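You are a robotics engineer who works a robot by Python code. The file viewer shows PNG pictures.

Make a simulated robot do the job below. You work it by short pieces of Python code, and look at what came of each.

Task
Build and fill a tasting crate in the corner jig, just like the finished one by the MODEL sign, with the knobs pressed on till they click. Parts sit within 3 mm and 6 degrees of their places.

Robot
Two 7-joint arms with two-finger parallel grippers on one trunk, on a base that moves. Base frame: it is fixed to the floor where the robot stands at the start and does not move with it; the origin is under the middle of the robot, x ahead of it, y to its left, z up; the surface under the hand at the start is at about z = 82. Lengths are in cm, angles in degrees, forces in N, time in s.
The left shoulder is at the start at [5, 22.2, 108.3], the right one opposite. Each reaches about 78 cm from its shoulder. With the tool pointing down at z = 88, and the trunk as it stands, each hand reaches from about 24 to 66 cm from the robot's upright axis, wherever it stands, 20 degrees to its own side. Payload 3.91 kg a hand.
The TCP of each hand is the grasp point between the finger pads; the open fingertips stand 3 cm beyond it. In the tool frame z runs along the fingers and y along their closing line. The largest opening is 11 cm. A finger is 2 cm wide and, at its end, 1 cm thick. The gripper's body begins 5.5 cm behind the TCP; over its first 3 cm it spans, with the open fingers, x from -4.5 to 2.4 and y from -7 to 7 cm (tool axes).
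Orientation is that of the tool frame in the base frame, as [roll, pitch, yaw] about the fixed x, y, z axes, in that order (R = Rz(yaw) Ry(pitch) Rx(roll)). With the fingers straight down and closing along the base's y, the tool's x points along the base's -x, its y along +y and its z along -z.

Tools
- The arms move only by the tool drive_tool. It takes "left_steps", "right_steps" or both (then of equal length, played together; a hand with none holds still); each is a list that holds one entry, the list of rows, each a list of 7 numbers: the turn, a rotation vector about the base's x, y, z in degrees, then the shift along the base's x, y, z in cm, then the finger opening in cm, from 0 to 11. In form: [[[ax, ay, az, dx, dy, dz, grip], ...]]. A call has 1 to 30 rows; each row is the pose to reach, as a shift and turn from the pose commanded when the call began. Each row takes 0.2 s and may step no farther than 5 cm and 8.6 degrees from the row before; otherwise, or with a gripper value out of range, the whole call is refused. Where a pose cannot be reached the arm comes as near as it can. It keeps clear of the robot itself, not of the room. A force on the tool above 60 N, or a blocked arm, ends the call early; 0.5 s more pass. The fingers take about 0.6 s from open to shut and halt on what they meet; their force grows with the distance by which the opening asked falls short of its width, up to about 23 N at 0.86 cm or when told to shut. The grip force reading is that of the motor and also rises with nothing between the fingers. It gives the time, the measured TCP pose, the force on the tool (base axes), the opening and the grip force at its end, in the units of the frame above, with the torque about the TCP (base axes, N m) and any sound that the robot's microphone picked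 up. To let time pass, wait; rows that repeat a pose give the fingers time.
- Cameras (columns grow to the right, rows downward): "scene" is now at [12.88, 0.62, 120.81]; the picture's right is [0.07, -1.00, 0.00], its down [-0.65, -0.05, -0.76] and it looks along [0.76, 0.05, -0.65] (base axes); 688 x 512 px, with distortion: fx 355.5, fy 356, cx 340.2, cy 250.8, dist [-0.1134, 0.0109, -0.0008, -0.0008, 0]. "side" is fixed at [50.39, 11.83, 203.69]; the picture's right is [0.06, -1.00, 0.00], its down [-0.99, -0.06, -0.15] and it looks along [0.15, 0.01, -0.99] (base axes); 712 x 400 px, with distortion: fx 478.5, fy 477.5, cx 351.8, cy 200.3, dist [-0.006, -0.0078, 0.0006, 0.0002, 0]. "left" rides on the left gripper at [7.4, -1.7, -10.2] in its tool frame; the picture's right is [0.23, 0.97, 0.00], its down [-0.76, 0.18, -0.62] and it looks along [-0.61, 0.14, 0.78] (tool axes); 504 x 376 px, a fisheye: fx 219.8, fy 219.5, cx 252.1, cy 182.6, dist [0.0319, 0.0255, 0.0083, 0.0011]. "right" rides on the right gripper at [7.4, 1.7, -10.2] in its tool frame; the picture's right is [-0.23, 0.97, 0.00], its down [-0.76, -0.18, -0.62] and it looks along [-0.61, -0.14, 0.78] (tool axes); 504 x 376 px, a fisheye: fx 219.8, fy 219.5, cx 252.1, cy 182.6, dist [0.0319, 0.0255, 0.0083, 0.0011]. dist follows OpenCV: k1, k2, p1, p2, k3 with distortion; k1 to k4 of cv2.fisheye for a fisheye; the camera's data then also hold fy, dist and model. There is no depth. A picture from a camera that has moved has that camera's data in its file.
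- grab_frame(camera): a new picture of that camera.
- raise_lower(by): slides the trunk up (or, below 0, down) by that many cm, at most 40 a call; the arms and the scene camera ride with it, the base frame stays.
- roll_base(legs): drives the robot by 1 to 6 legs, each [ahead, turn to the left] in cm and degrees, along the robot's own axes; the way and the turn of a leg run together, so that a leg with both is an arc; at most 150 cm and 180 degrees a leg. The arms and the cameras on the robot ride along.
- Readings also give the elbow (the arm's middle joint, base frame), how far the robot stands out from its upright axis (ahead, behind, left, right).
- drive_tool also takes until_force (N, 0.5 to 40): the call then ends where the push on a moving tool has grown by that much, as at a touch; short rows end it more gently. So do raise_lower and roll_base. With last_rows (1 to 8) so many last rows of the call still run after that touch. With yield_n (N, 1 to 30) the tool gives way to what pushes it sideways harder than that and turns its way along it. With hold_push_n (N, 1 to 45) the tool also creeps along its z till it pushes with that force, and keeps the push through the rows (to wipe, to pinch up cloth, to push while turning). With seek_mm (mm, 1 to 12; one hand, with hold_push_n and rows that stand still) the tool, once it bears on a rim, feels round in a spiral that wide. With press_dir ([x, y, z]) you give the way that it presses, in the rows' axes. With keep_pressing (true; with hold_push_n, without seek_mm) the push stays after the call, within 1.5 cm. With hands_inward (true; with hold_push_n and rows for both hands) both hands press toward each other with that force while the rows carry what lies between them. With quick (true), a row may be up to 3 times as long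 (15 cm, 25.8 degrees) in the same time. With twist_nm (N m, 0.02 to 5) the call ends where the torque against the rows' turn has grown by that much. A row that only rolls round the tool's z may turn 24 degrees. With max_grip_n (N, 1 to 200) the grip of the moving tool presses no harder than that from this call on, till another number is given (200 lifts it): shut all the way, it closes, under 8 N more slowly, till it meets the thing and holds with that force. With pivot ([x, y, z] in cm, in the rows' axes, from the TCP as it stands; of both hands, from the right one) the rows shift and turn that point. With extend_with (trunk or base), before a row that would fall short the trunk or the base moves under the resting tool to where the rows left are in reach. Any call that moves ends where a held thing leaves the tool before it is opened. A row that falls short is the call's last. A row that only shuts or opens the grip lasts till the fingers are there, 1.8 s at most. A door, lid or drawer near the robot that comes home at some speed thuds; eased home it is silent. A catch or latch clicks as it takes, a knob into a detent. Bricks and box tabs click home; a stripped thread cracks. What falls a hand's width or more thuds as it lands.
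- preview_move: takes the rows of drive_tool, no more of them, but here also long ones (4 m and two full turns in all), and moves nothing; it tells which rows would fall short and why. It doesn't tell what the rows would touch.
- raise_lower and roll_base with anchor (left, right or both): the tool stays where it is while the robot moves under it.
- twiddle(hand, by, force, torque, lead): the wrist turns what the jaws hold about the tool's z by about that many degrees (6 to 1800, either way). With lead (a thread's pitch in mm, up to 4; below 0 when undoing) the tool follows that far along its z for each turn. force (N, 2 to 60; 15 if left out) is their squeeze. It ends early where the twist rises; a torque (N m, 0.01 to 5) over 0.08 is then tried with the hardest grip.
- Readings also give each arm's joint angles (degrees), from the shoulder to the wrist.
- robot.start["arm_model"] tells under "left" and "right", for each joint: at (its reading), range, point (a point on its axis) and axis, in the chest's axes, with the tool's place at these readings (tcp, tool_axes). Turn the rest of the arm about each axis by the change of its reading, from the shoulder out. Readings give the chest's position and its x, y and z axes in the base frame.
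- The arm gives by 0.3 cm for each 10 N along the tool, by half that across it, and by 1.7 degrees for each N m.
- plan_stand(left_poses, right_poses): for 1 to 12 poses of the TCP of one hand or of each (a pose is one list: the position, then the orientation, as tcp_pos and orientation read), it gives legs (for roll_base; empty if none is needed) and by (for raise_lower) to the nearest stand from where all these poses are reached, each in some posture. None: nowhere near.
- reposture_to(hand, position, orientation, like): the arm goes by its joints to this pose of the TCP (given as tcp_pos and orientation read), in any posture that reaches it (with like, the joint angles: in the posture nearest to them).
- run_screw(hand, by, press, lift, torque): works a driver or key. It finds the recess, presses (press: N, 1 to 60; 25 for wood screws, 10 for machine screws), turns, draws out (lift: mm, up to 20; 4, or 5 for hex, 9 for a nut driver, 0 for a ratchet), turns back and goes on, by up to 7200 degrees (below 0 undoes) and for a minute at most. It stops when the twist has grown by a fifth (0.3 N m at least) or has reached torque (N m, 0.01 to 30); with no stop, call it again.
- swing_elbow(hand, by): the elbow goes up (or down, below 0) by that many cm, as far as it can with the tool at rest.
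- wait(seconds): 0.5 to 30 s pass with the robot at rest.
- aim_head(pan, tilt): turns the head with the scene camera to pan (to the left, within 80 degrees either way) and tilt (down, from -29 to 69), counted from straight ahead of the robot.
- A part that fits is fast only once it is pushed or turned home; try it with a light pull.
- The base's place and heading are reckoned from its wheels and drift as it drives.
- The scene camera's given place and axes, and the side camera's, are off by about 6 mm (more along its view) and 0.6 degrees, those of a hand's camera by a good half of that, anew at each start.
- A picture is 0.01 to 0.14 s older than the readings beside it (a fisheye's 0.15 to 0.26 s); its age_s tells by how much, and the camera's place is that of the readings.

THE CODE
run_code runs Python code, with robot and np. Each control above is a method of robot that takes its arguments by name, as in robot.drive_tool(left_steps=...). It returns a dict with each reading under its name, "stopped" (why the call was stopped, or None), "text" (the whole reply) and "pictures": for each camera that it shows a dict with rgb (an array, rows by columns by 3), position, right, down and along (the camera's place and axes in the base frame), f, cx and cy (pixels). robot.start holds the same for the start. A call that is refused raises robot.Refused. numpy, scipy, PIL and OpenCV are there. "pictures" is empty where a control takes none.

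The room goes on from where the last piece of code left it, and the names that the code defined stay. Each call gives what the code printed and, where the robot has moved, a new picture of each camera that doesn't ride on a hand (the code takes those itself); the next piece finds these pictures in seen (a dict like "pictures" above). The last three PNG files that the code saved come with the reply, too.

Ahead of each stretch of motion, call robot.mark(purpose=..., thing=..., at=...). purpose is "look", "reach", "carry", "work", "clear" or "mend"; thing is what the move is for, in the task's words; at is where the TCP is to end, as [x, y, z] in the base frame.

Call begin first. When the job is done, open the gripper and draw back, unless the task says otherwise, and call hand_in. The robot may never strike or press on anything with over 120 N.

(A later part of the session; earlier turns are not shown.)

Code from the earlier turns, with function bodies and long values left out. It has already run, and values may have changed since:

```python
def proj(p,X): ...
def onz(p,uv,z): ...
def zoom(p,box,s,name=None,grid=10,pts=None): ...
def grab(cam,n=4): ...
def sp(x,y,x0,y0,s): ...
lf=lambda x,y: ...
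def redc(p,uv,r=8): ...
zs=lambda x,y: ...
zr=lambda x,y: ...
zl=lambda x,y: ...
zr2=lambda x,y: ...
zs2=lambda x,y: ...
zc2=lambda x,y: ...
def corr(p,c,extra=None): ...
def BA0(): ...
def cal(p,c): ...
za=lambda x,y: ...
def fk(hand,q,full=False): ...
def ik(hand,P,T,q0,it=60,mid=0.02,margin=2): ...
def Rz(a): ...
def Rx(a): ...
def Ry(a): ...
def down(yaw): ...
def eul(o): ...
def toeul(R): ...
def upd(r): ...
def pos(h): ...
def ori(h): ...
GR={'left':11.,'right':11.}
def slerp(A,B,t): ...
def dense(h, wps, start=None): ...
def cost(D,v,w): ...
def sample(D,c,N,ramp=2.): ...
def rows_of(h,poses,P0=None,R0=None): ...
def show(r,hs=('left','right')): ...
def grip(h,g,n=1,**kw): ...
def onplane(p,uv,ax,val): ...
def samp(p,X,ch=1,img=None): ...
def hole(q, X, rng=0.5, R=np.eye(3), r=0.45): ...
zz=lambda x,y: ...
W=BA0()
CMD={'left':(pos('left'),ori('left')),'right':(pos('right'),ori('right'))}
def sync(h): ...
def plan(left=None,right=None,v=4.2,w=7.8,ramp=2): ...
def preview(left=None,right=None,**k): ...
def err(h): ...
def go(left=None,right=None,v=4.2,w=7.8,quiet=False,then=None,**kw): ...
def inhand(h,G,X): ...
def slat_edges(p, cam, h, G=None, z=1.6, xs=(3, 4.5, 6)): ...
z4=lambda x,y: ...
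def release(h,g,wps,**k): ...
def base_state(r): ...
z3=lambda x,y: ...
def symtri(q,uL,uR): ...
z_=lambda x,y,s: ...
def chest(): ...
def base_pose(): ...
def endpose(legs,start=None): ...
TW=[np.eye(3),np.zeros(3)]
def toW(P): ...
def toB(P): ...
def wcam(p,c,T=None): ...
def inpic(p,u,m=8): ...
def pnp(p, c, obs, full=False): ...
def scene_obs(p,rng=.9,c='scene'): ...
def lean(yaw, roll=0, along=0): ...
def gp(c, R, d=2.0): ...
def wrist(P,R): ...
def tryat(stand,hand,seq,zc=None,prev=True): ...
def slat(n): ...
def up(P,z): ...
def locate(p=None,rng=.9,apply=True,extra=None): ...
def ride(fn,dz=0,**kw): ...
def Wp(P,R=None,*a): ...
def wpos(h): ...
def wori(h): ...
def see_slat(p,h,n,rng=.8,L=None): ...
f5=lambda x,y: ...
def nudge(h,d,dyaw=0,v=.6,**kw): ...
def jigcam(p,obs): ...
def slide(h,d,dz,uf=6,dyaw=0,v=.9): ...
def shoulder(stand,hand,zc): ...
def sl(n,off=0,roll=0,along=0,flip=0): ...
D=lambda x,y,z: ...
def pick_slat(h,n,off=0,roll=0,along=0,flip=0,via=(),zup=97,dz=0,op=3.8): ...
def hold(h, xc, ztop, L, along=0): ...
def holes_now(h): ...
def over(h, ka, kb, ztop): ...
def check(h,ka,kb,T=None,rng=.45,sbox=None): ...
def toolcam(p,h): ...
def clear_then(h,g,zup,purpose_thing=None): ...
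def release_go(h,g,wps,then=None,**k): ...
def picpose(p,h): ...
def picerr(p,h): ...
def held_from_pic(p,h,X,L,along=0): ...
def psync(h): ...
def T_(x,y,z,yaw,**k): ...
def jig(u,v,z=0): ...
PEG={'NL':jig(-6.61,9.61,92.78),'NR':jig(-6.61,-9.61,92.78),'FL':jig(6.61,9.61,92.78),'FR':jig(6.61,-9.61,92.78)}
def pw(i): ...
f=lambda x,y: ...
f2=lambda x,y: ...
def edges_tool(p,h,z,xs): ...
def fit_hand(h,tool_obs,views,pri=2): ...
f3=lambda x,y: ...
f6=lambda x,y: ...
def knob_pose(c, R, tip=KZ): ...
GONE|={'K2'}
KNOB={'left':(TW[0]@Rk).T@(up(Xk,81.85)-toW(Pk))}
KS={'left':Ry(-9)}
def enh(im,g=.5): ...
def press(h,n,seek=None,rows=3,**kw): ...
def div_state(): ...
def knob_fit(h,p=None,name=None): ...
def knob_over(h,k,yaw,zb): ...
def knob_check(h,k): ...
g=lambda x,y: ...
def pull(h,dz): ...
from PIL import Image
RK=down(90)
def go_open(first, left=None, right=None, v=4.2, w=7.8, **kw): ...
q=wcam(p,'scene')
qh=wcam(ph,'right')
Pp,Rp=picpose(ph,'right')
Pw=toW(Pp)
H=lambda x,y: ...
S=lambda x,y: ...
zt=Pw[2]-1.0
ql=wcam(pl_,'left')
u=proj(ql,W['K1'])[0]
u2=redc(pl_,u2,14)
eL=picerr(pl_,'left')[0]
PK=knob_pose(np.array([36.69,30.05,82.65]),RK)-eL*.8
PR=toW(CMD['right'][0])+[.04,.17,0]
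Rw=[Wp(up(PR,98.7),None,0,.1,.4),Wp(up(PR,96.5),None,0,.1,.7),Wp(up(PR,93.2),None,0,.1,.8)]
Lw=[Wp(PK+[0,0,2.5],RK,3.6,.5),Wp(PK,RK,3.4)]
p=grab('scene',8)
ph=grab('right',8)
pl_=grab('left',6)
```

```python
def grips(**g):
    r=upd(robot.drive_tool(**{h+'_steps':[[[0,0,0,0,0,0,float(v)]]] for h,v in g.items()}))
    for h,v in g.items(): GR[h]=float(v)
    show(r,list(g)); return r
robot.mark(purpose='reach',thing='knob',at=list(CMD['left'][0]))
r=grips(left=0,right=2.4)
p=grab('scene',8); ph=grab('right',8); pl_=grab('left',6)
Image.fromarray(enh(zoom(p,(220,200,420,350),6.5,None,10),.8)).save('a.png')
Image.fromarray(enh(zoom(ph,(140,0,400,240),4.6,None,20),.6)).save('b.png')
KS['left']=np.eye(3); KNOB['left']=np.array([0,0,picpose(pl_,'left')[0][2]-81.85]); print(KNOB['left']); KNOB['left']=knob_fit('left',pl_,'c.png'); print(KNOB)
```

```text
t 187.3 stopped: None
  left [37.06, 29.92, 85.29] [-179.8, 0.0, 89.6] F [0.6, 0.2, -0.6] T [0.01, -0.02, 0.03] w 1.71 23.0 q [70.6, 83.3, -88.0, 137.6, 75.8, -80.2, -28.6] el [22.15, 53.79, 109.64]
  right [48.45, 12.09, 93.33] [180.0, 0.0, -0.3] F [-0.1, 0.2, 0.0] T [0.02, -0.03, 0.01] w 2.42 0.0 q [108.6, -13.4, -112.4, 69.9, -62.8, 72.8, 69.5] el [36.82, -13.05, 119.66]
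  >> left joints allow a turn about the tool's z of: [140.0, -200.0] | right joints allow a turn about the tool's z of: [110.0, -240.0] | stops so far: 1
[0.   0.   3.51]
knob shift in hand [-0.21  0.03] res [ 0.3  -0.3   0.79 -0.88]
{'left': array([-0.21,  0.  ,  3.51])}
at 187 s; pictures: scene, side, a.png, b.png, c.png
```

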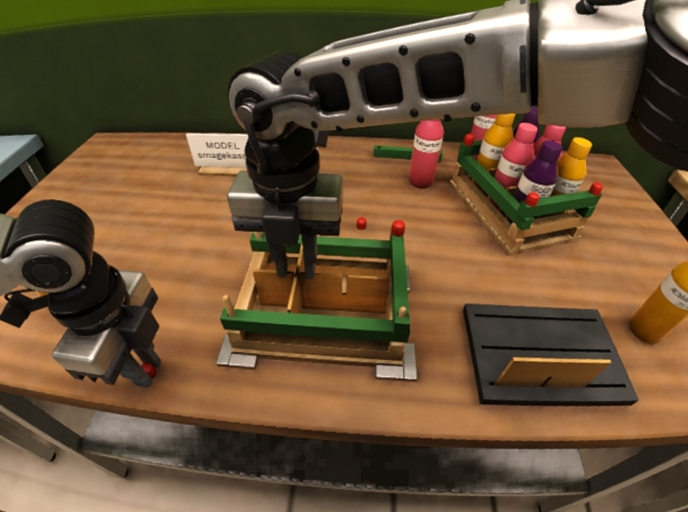

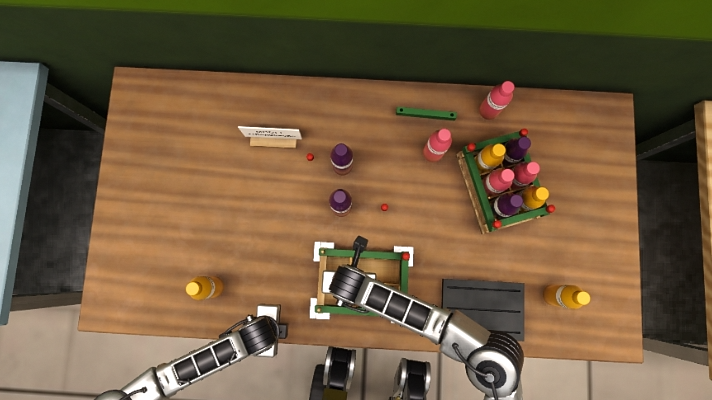

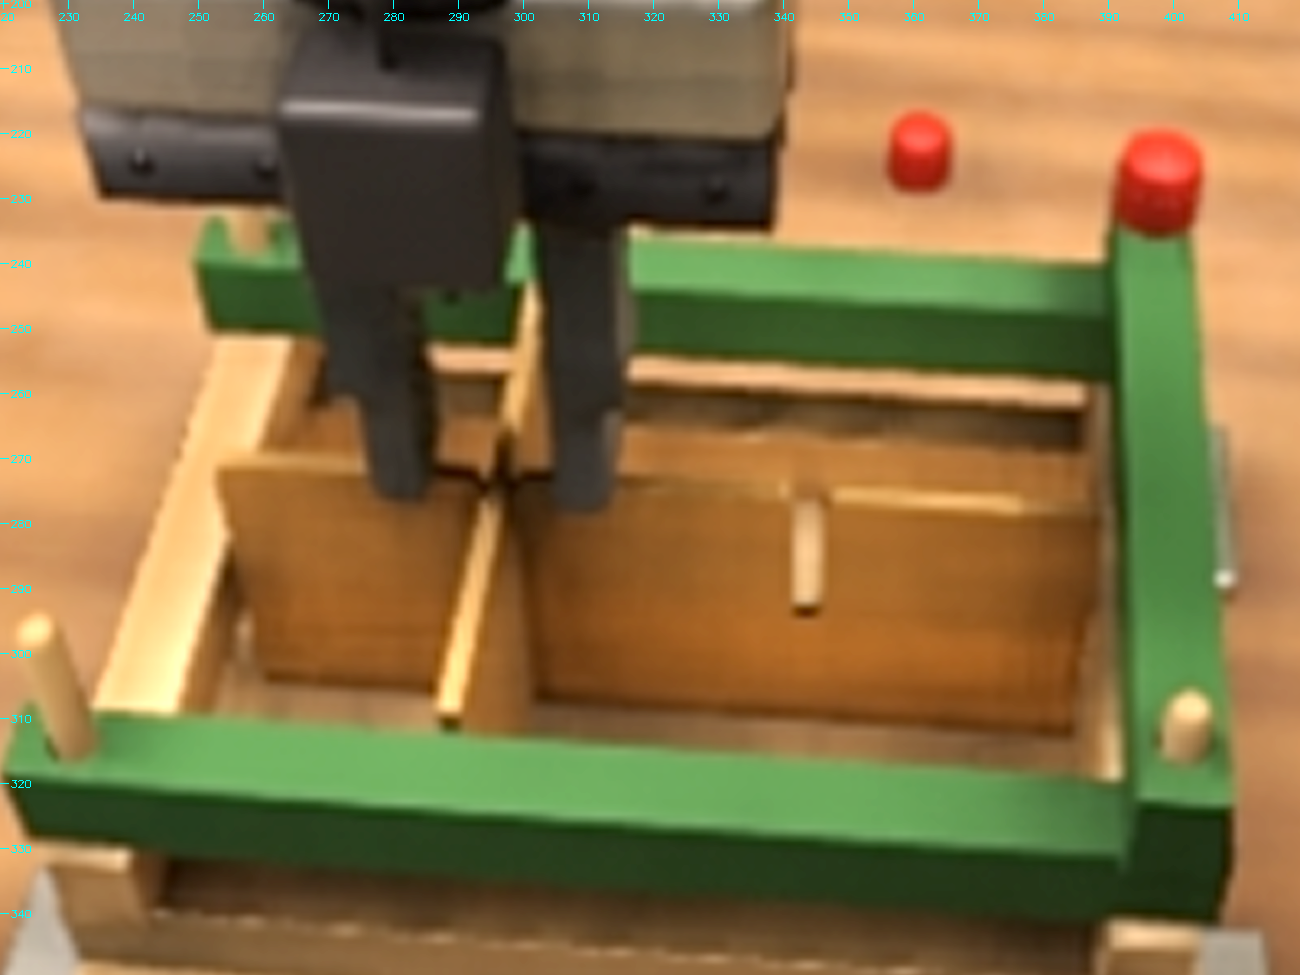

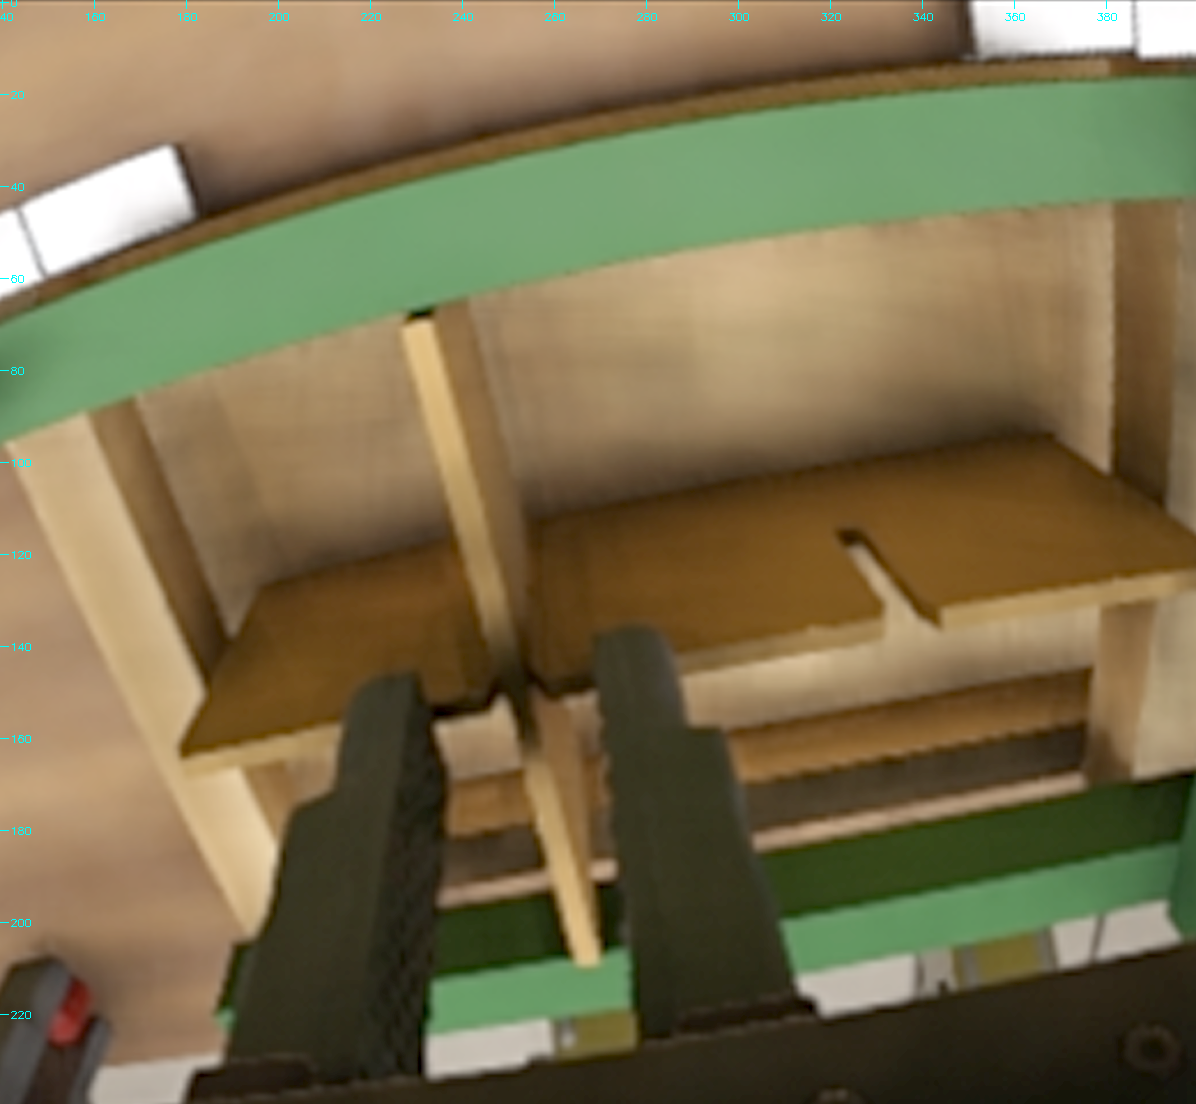

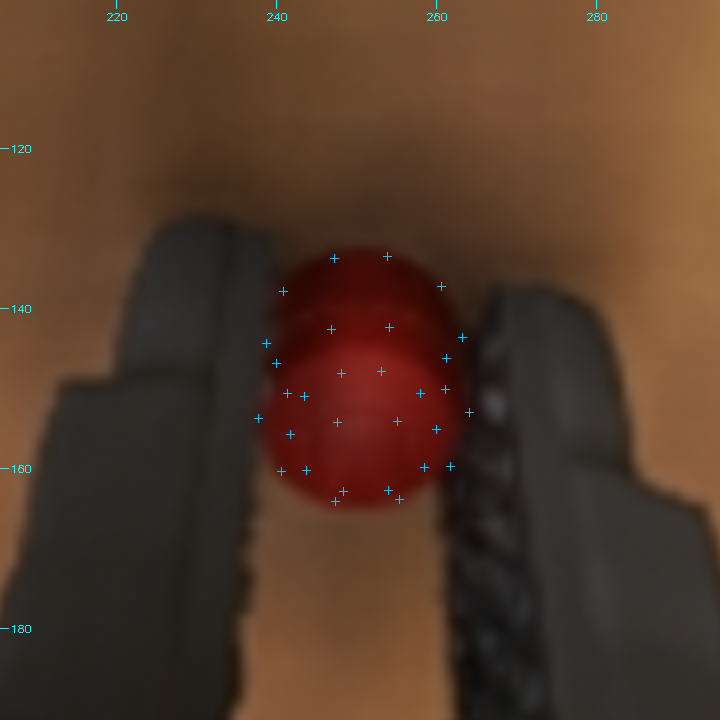

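```python
p_free=p; q=wcam(p,'scene'); S=lambda x,y: sp(x,y,220,200,6.5)
print('NR tip',onz(q,S(1186,712),92.78),'NL tip',onz(q,S(36,633),92.78))
GONE.add('K1')
PL=toW(CMD['left'][0]); PR=toW(CMD['right'][0])
Pk,Rk=knob_over('left','NR',90,93.6); Pk=Pk+[-.05,.2,0]; print(Pk)
Lw=[Wp(up(PL,89),None,0,1,.7),Wp([37.5,27,99],None,0,5),Wp(up(Pk,99)+[0,3,0],Rk,0,2.5),Wp(Pk,Rk,0,1,.6)]
RD=down(-90.4); PD=np.array([38.4,-18.45,90.45])
Rw=[Wp(up(PR,98.5),None,2.6,3),Wp([39.5,-14,98.5],RD,2.6,4),Wp(PD+[0,0,4],RD,2.6)]
preview(left=Lw,right=Rw)
tryat((6.2,3.95,-6),'right',[('mid',np.array([44,-2,98.5]),down(-45)),('D1',PD+[0,0,4],RD),('D1',PD,RD)],prev=False)
print(robot.start['arm_model']['right']['range'])
```

```text
NR tip [[41.61 -0.51 92.78]] NL tip [[41.66 18.66 92.78]]
[41.63 -0.25 97.11]
16 rows: every row is in reach
  mid      d=39.4 ik 0.0 0.0 [ 126.   13. -118.  104.  -58.   67.  114.] elbow [ 33. -26. 128.]
  D1       d=29.6 ik 0.0 0.0 [ 139.   40. -142.  127.  -68.   58.  148.] elbow [ 24. -38. 128.]
  D1       d=29.6 ik 0.0 0.0 [ 133.   38. -145.  127.  -75.   52.  152.] elbow [ 26. -38. 127.]
[[-66.0, 170.0], [-23.0, 147.0], [-147.0, 147.0], [2.0, 144.0], [-164.0, 164.0], [-115.0, 115.0], [-172.0, 172.0]]
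at 187 s; pictures: scene, side
```

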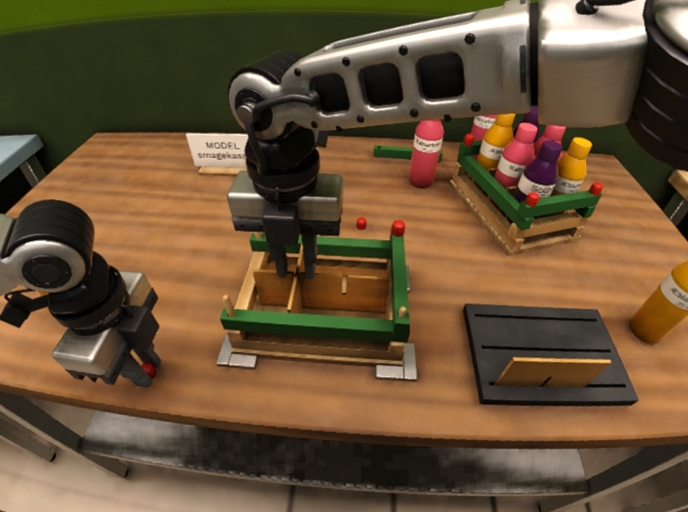

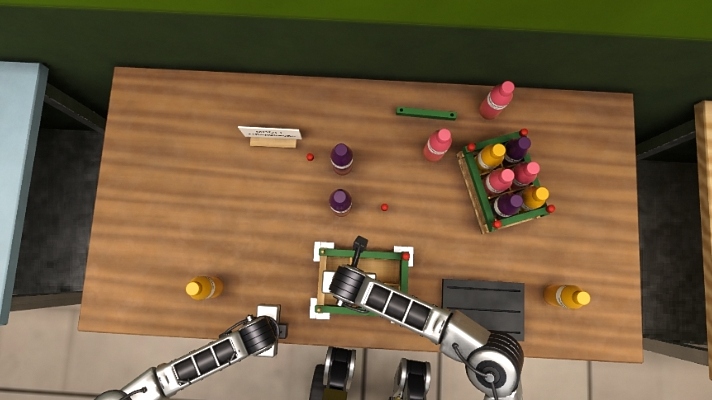

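```python
for k in PEG: PEG[k]=PEG[k]+[-.03,.11,0]
Pk,Rk=knob_over('left','NR',90,93.6); Pk=Pk+[-.03,.2,0]; print(Pk)
Lw=[Wp(up(PL,89),None,0,1,.7),Wp([37.5,27,99],None,0,5),Wp(up(Pk,99)+[0,3,0],Rk,0,2.5),Wp(Pk,Rk,0,1,.6)]
rr=preview(right=Rw+[Wp(PD,RD,2.6)])
robot.mark(purpose='carry',thing='knob',at=list(toB(Pk)))
r=go(left=Lw,right=Rw)
B=knob_check('left','NR')
ph=grab('right',8); Image.fromarray(enh(zoom(ph,(140,0,400,240),4.6,None,20),.6)).save('c.png')
```

```text
[41.62 -0.14 97.11]
17 rows: every row is in reach
t 191.0 stopped: None
  left [41.78, -0.25, 97.09] [-179.8, 0.0, 89.6] F [0.7, 0.2, -0.1] T [0.02, -0.04, -0.01] w 1.71 23.3 q [92.9, 15.9, -84.0, 106.2, 94.8, -95.7, 6.6] el [43.38, 28.35, 113.19]
  right [38.18, -18.56, 94.6] [-179.8, -0.1, -90.5] F [0.6, 0.4, 0.9] T [0.03, 0.02, 0.02] w 2.58 0.0 q [132.0, 45.6, -133.4, 127.8, -72.8, 65.4, 151.6] el [23.38, -40.58, 125.08]
  >> left joints allow a turn about the tool's z of: [170.0, -200.0] | right joints allow a turn about the tool's z of: [20.0, -320.0] | stops so far: 1
  err left [ 0.13  0.01 -0.02] [ 0.    0.2  -0.11]
  err right [-0.15 -0.    0.15] [-0.1  -0.2   0.19]
knob bottom - peg (by pose) [-0.06  0.13  0.83] (array([-0.02, -0.08,  0.01]), array([ 0.03,  0.24, -0.12]))
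at 191 s; pictures: scene, side, a.png, b.png, c.png
```

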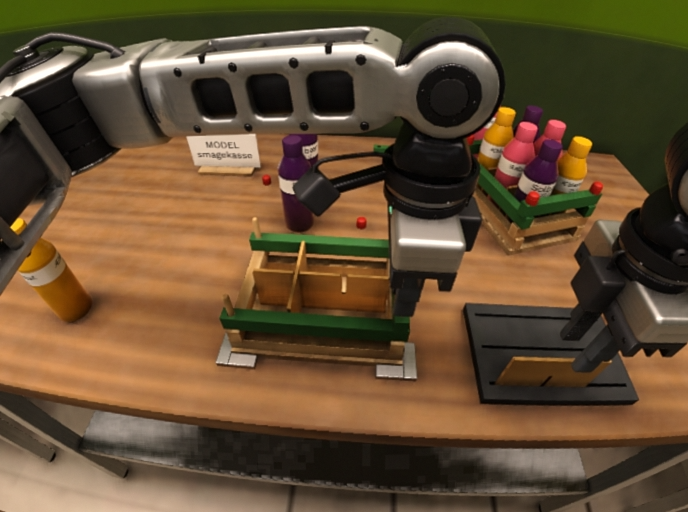

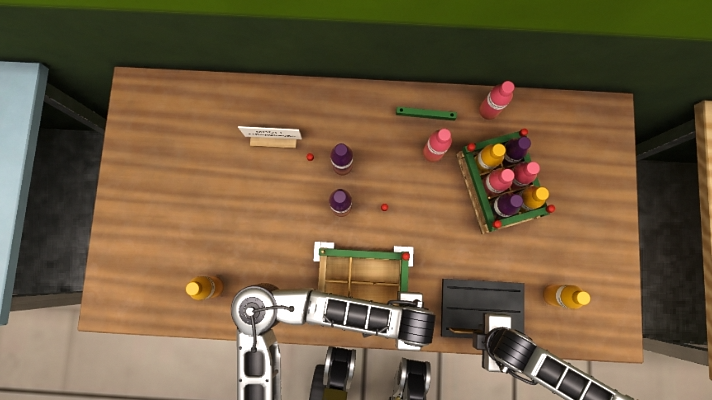

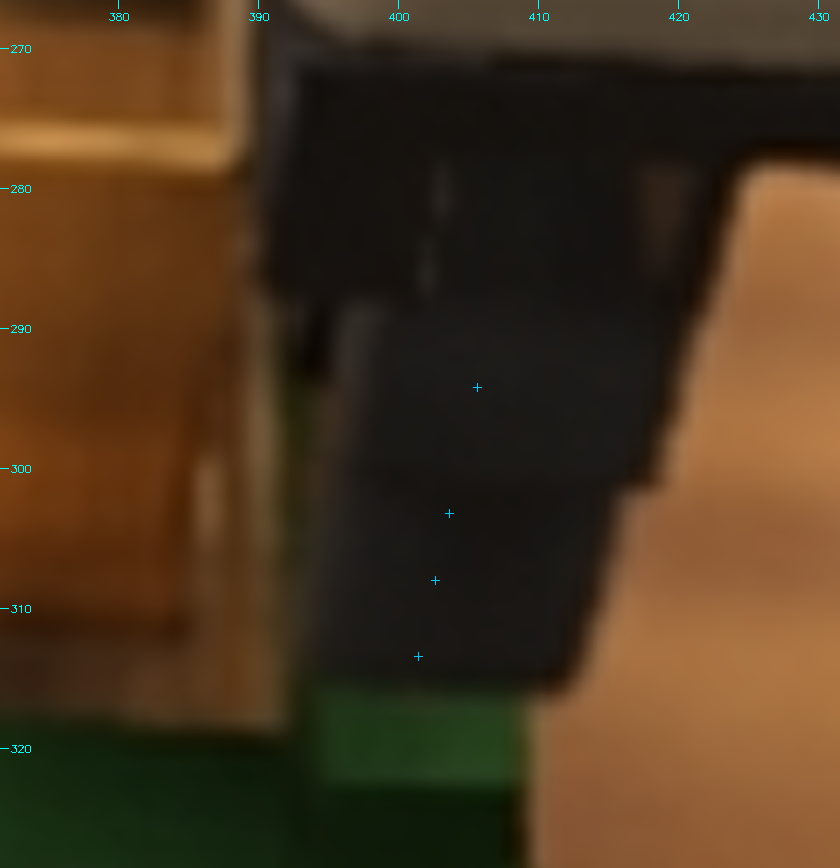

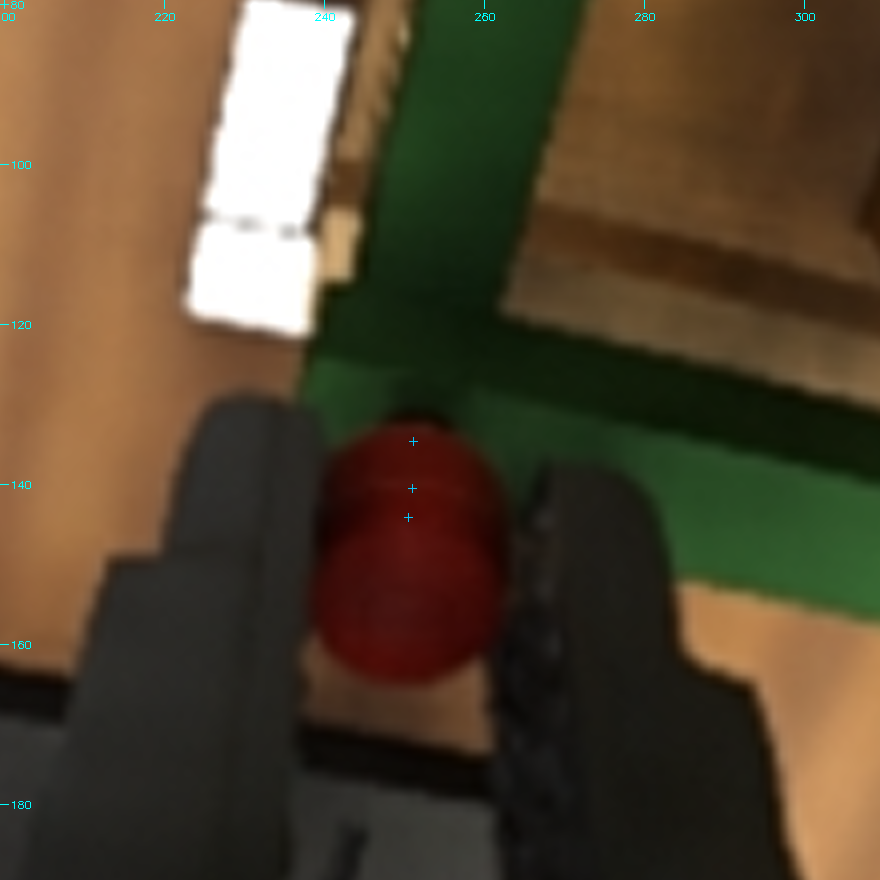

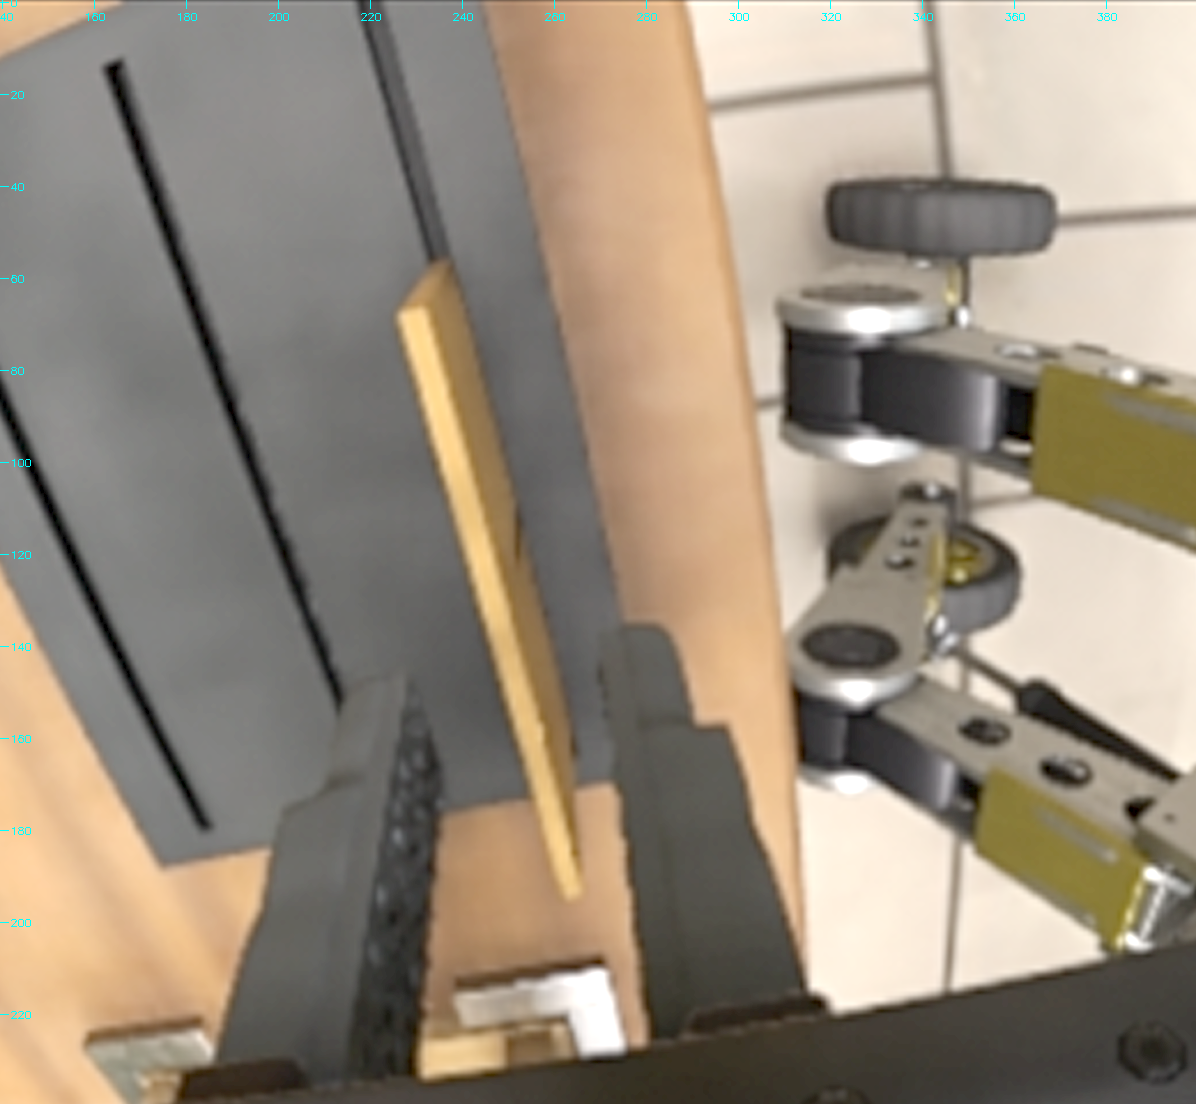

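```python
ql=wcam(B['left'],'left'); Pp,Rp=picpose(B['left'],'left'); Kb=toW(Pp)+TW[0]@Rp@KNOB['left']; print('knob',Kb,'tcp',toW(Pp))
L=lambda x,y: sp(x,y,200,80,8)
for n,u in dict(hole_edge=(417,411),side1=(310,355),side1b=(560,405),side2=(700,582),side2b=(870,618),end=(302,372)).items(): print(n,onz(ql,L(*u),91.8))
for n,u in dict(lg_out=(395,100),lg_in=(555,100),lg_in2=(505,300)).items(): print(n,onz(ql,L(*u),89.6))
q=wcam(B['scene'],'scene'); u0=proj(q,PEG['NR'])[0].astype(int); S=lambda x,y: sp(x,y,u0[0]-30,u0[1]-40,14)
zt=toW(Pp)[2]-3
print('finger',onz(q,S(322,685),zt),onz(q,S(577,690),zt)); print('slat end',onz(q,S(318,782),91.8),onz(q,S(528,786),91.8))
qh=wcam(ph,'right'); a=onz(qh,H(412,311),89.43)[0]; b=onz(qh,H(571,897),89.43)[0]; print('D1',a,b,(a+b)/2,np.linalg.norm(a-b),np.degrees(np.arctan2(*(a-b)[1::-1])),toW(picpose(ph,'right')[0]),picerr(ph,'right'))
Image.fromarray(enh(zoom(B['scene'],(u0[0]-30,u0[1]-40,u0[0]+30,u0[1]+22),14,None,10),.45)).save('a.png')
Image.fromarray(enh(zoom(B['left'],(220,110,290,175),14,None,10),.5)).save('b.png')
```

```text
knob [41.59 -0.42 93.61] tcp [41.61 -0.21 97.12]
hole_edge [[41.61 -0.21 91.8 ]]
side1 [[40.48  0.14 91.8 ]]
side1b [[42.95  0.18 91.8 ]]
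side2 [[44.92 -1.41 91.8 ]]
side2b [[46.85 -1.38 91.8 ]]
end [[40.44 -0.06 91.8 ]]
lg_out [[40.8   2.19 89.6 ]]
lg_in [[42.39  2.58 89.6 ]]
lg_in2 [[42.45  0.29 89.6 ]]
finger [[39.68  0.51 94.12]] [[39.76 -1.3  94.12]]
slat end [[40.45  0.25 91.8 ]] [[40.52 -1.33 91.8 ]]
D1 [ 38.33 -24.1   89.43] [ 38.37 -12.64  89.43] [ 38.35 -18.37  89.43] 11.45292507966235 -90.218668719095 [ 38.09 -18.45  94.49] (array([-0.31,  0.  ,  0.04]), array([-0.14, -0.07,  0.34]))
at 191 s; pictures: a.png, b.png
```

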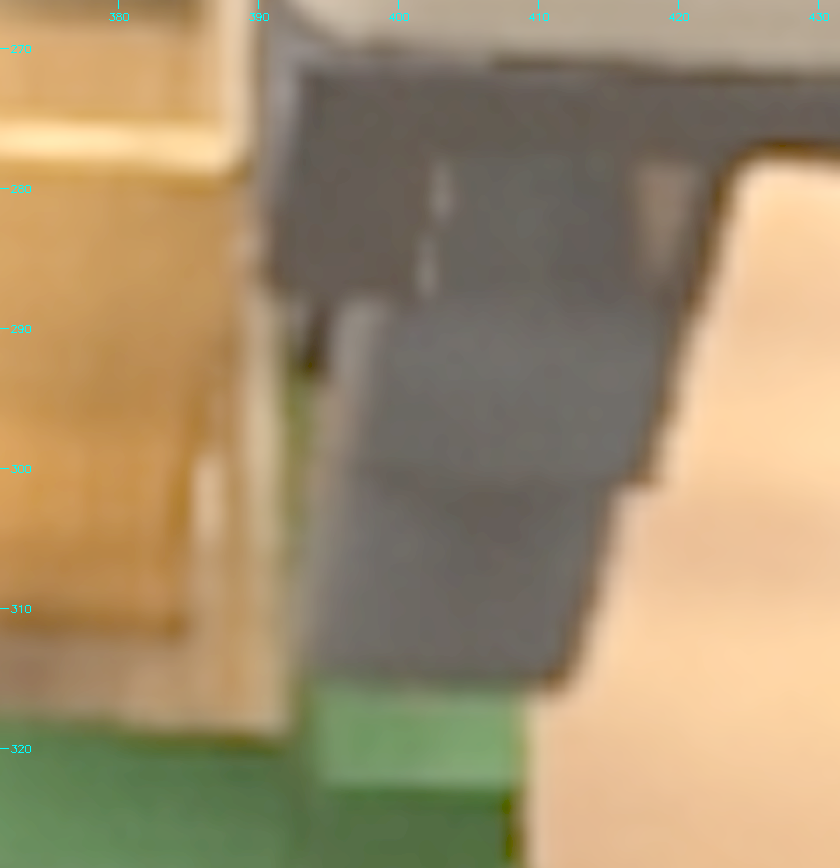

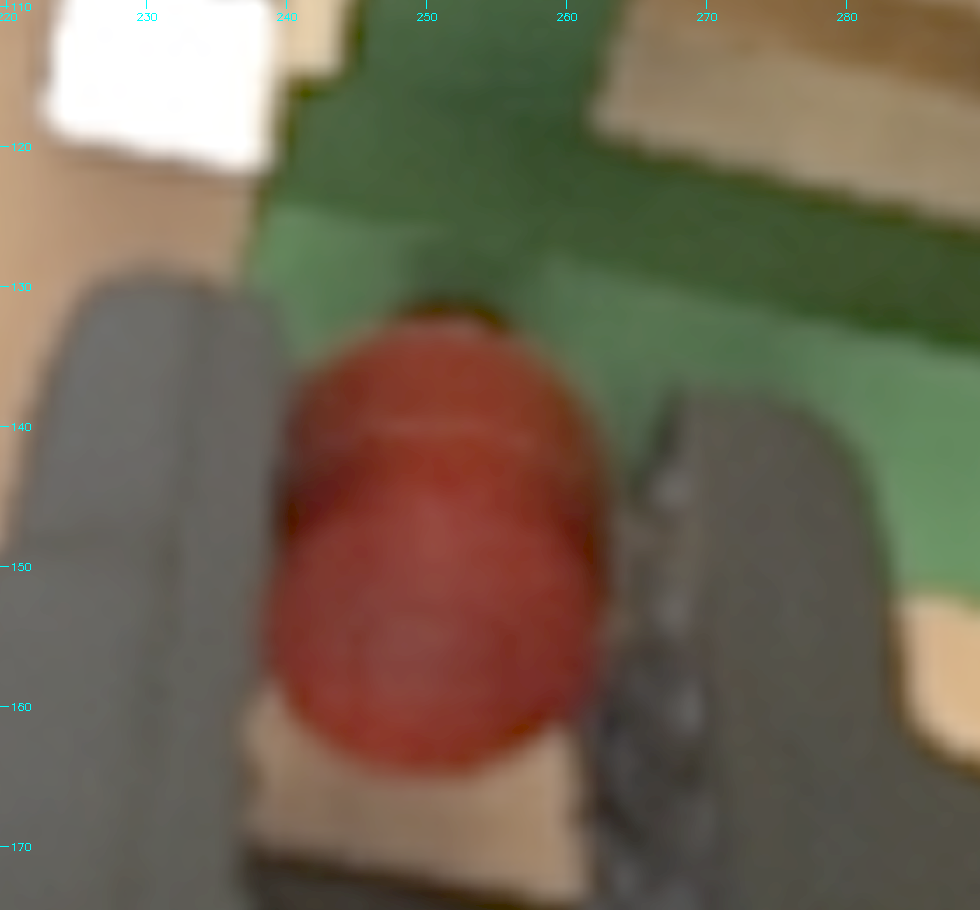

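```python
PL=toW(CMD['left'][0])+[.04,-.18,0]; PD=np.array([38.48,-18.38,90.42]); RD=down(-90.4)
robot.mark(purpose='carry',thing='knob',at=list(toB(PL-[0,0,1.6])))
r=go(left=[Wp(PL-[0,0,.3],None,0,.1,.35),Wp(PL-[0,0,1.6],None,0,.1,.35)],right=[Wp(PD+[0,0,2.5],RD,2.6,.5),Wp(PD,RD,2.4)],v=.7,until_force=5)
B=knob_check('left','NR')
ph=grab('right',8); Image.fromarray(enh(zoom(ph,(140,0,400,240),4.6,None,20),.6)).save('c.png'); print(toW(picpose(ph,'right')[0]))
```

```text
t 193.2 stopped: None
  left [41.73, -0.45, 95.46] [-179.8, 0.0, 89.6] F [-0.2, -0.2, 1.0] T [-0.02, 0.02, 0.0] w 1.71 23.2 q [91.4, 15.7, -85.4, 106.2, 92.8, -94.4, 6.6] el [43.48, 28.14, 112.3]
  right [38.31, -18.61, 90.46] [-180.0, -0.1, -90.7] F [0.4, 0.2, -0.4] T [-0.01, -0.02, 0.01] w 2.38 0.0 q [118.2, 48.6, -126.6, 127.4, -83.7, 67.7, 156.1] el [25.47, -42.12, 119.89]
  >> left joints allow a turn about the tool's z of: [170.0, -160.0] | right joints allow a turn about the tool's z of: [20.0, -320.0] | stops so far: 1
  err left [ 0.04 -0.01 -0.05] [ 0.    0.2  -0.11]
  err right [-0.1  -0.12  0.04] [-0.1   0.   -0.01]
knob bottom - peg (by pose) [ 0.01 -0.03 -0.73] (array([ 0.01, -0.05,  0.05]), array([ 0.05,  0.19, -0.15]))
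[ 38.35 -18.43  90.35]
at 193 s; pictures: scene, side, a.png, b.png, c.png
```

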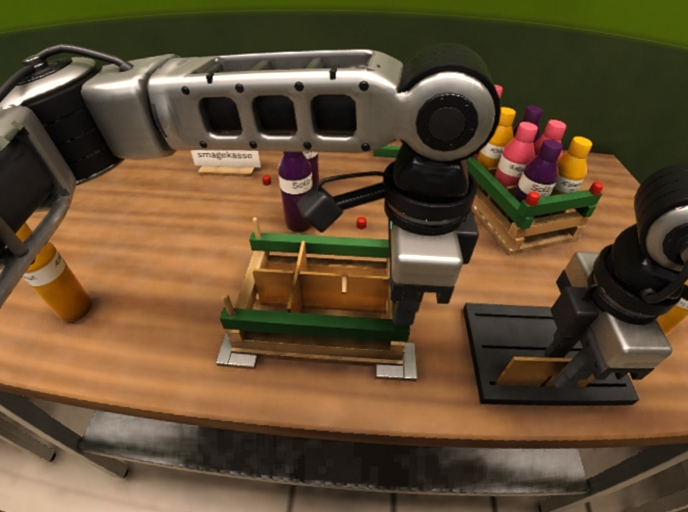

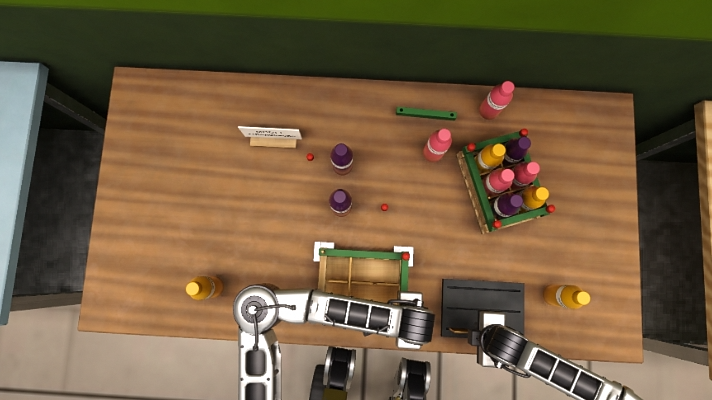

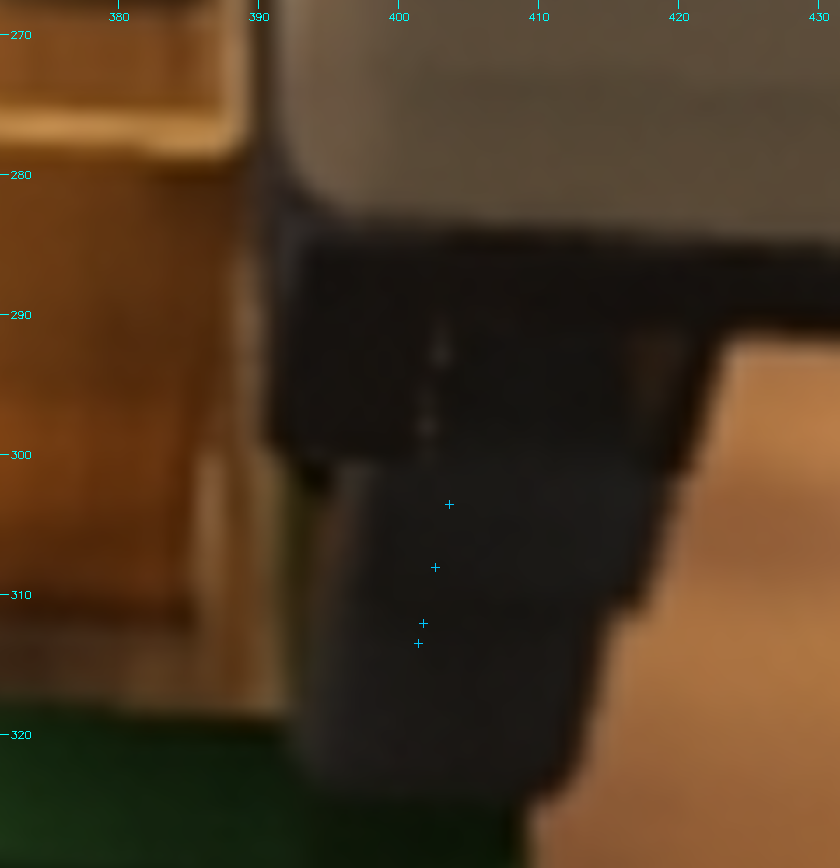

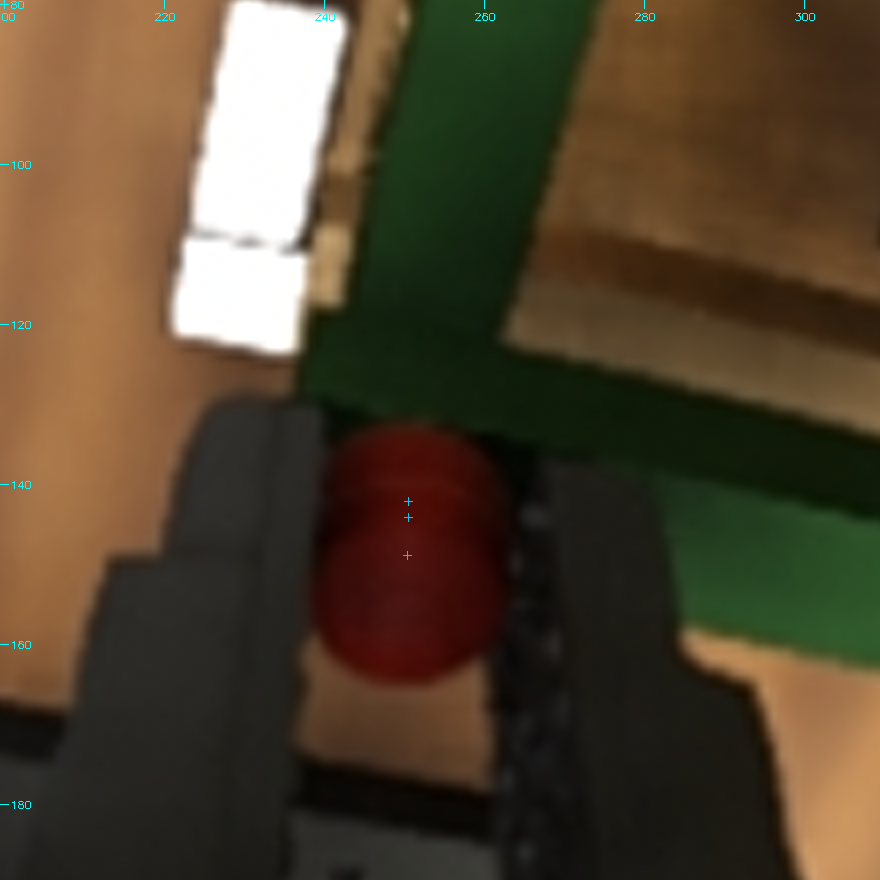

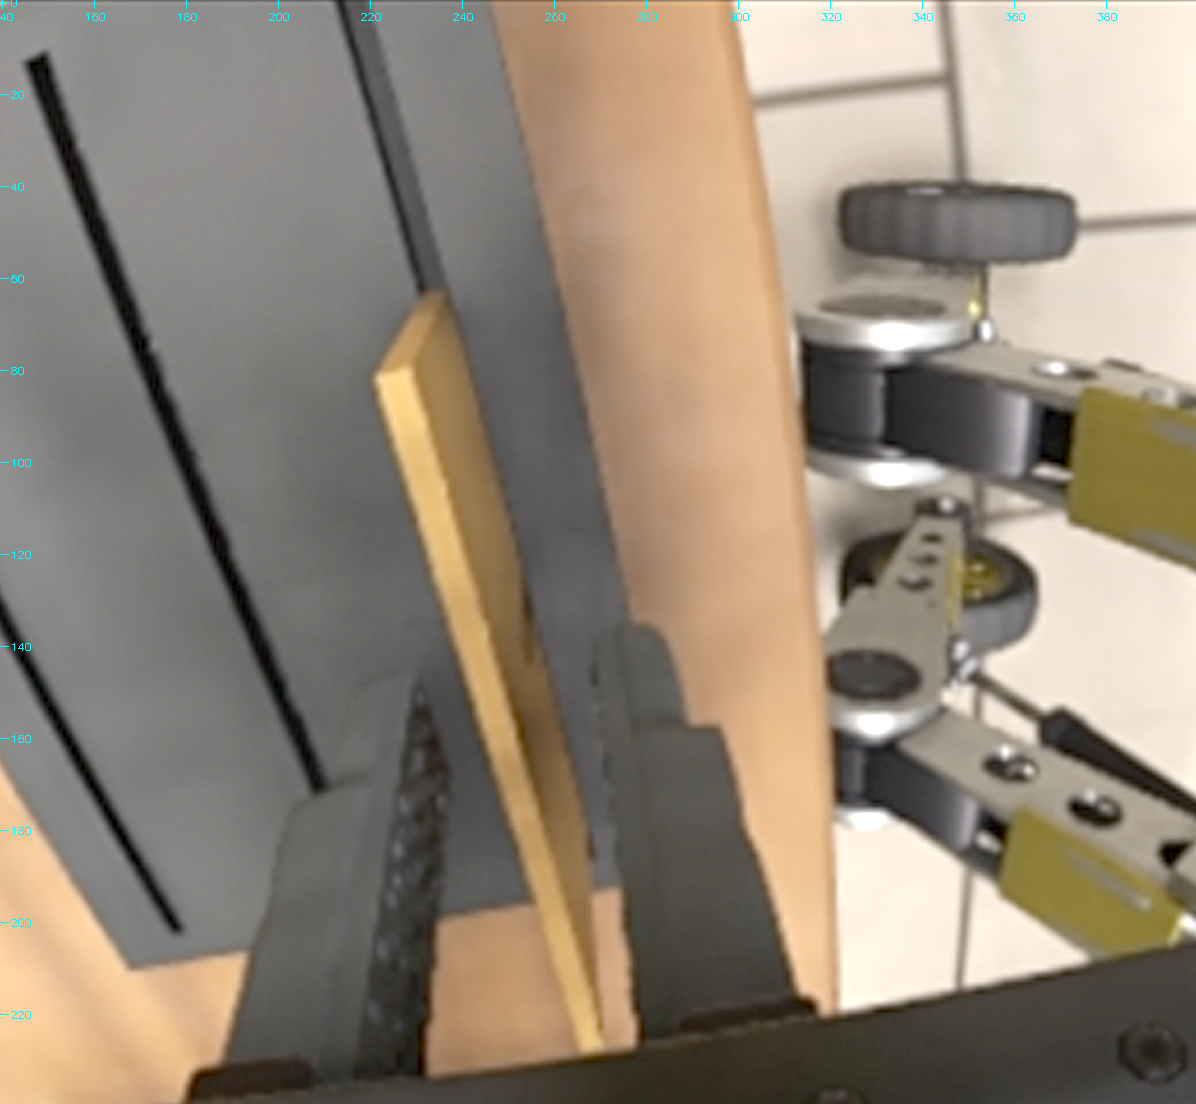

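```python
PL=toW(CMD['left'][0]); robot.mark(purpose='work',thing='knob',at=list(toB(PL-[0,0,.3])))
n=6; Lr=[[0,0,0,0,0,-.85*(i+1)/n,0] for i in range(n)]; Rr=[[0,0,0,0,0,0,max(0,2.4-.8*(i+1))] for i in range(n)]
r=upd(robot.drive_tool(left_steps=[Lr],right_steps=[Rr],until_force=20)); show(r); GR['right']=0.
if r['stopped']: psync('left')
else: CMD['left']=(CMD['left'][0]-[0,0,.85],CMD['left'][1])
B=knob_check('left','NR')
```

```text
t 194.7 stopped: None
  left [41.77, -0.44, 95.1] [-180.0, 0.3, 89.6] F [-1.9, -1.1, 10.7] T [0.0, 0.06, 0.01] w 1.72 23.0 q [90.9, 16.0, -85.6, 106.5, 92.1, -93.9, 6.6] el [43.37, 28.25, 112.03]
  right [38.31, -18.63, 90.47] [-179.7, -0.1, -90.6] F [2.2, -0.8, -0.2] T [0.04, -0.11, 0.09] w 0.3 22.7 q [118.3, 48.7, -126.6, 127.5, -83.9, 67.6, 156.0] el [25.47, -42.12, 119.89]
  >> left joints allow a turn about the tool's z of: [170.0, -160.0] | right joints allow a turn about the tool's z of: [20.0, -320.0] | heard: snap | stops so far: 1
knob bottom - peg (by pose) [ 0.1  -0.11 -1.16] (array([ 0.1 , -0.12,  0.47]), array([-0.21,  0.08, -0.08]))
at 195 s; pictures: scene, side, a.png, b.png
```

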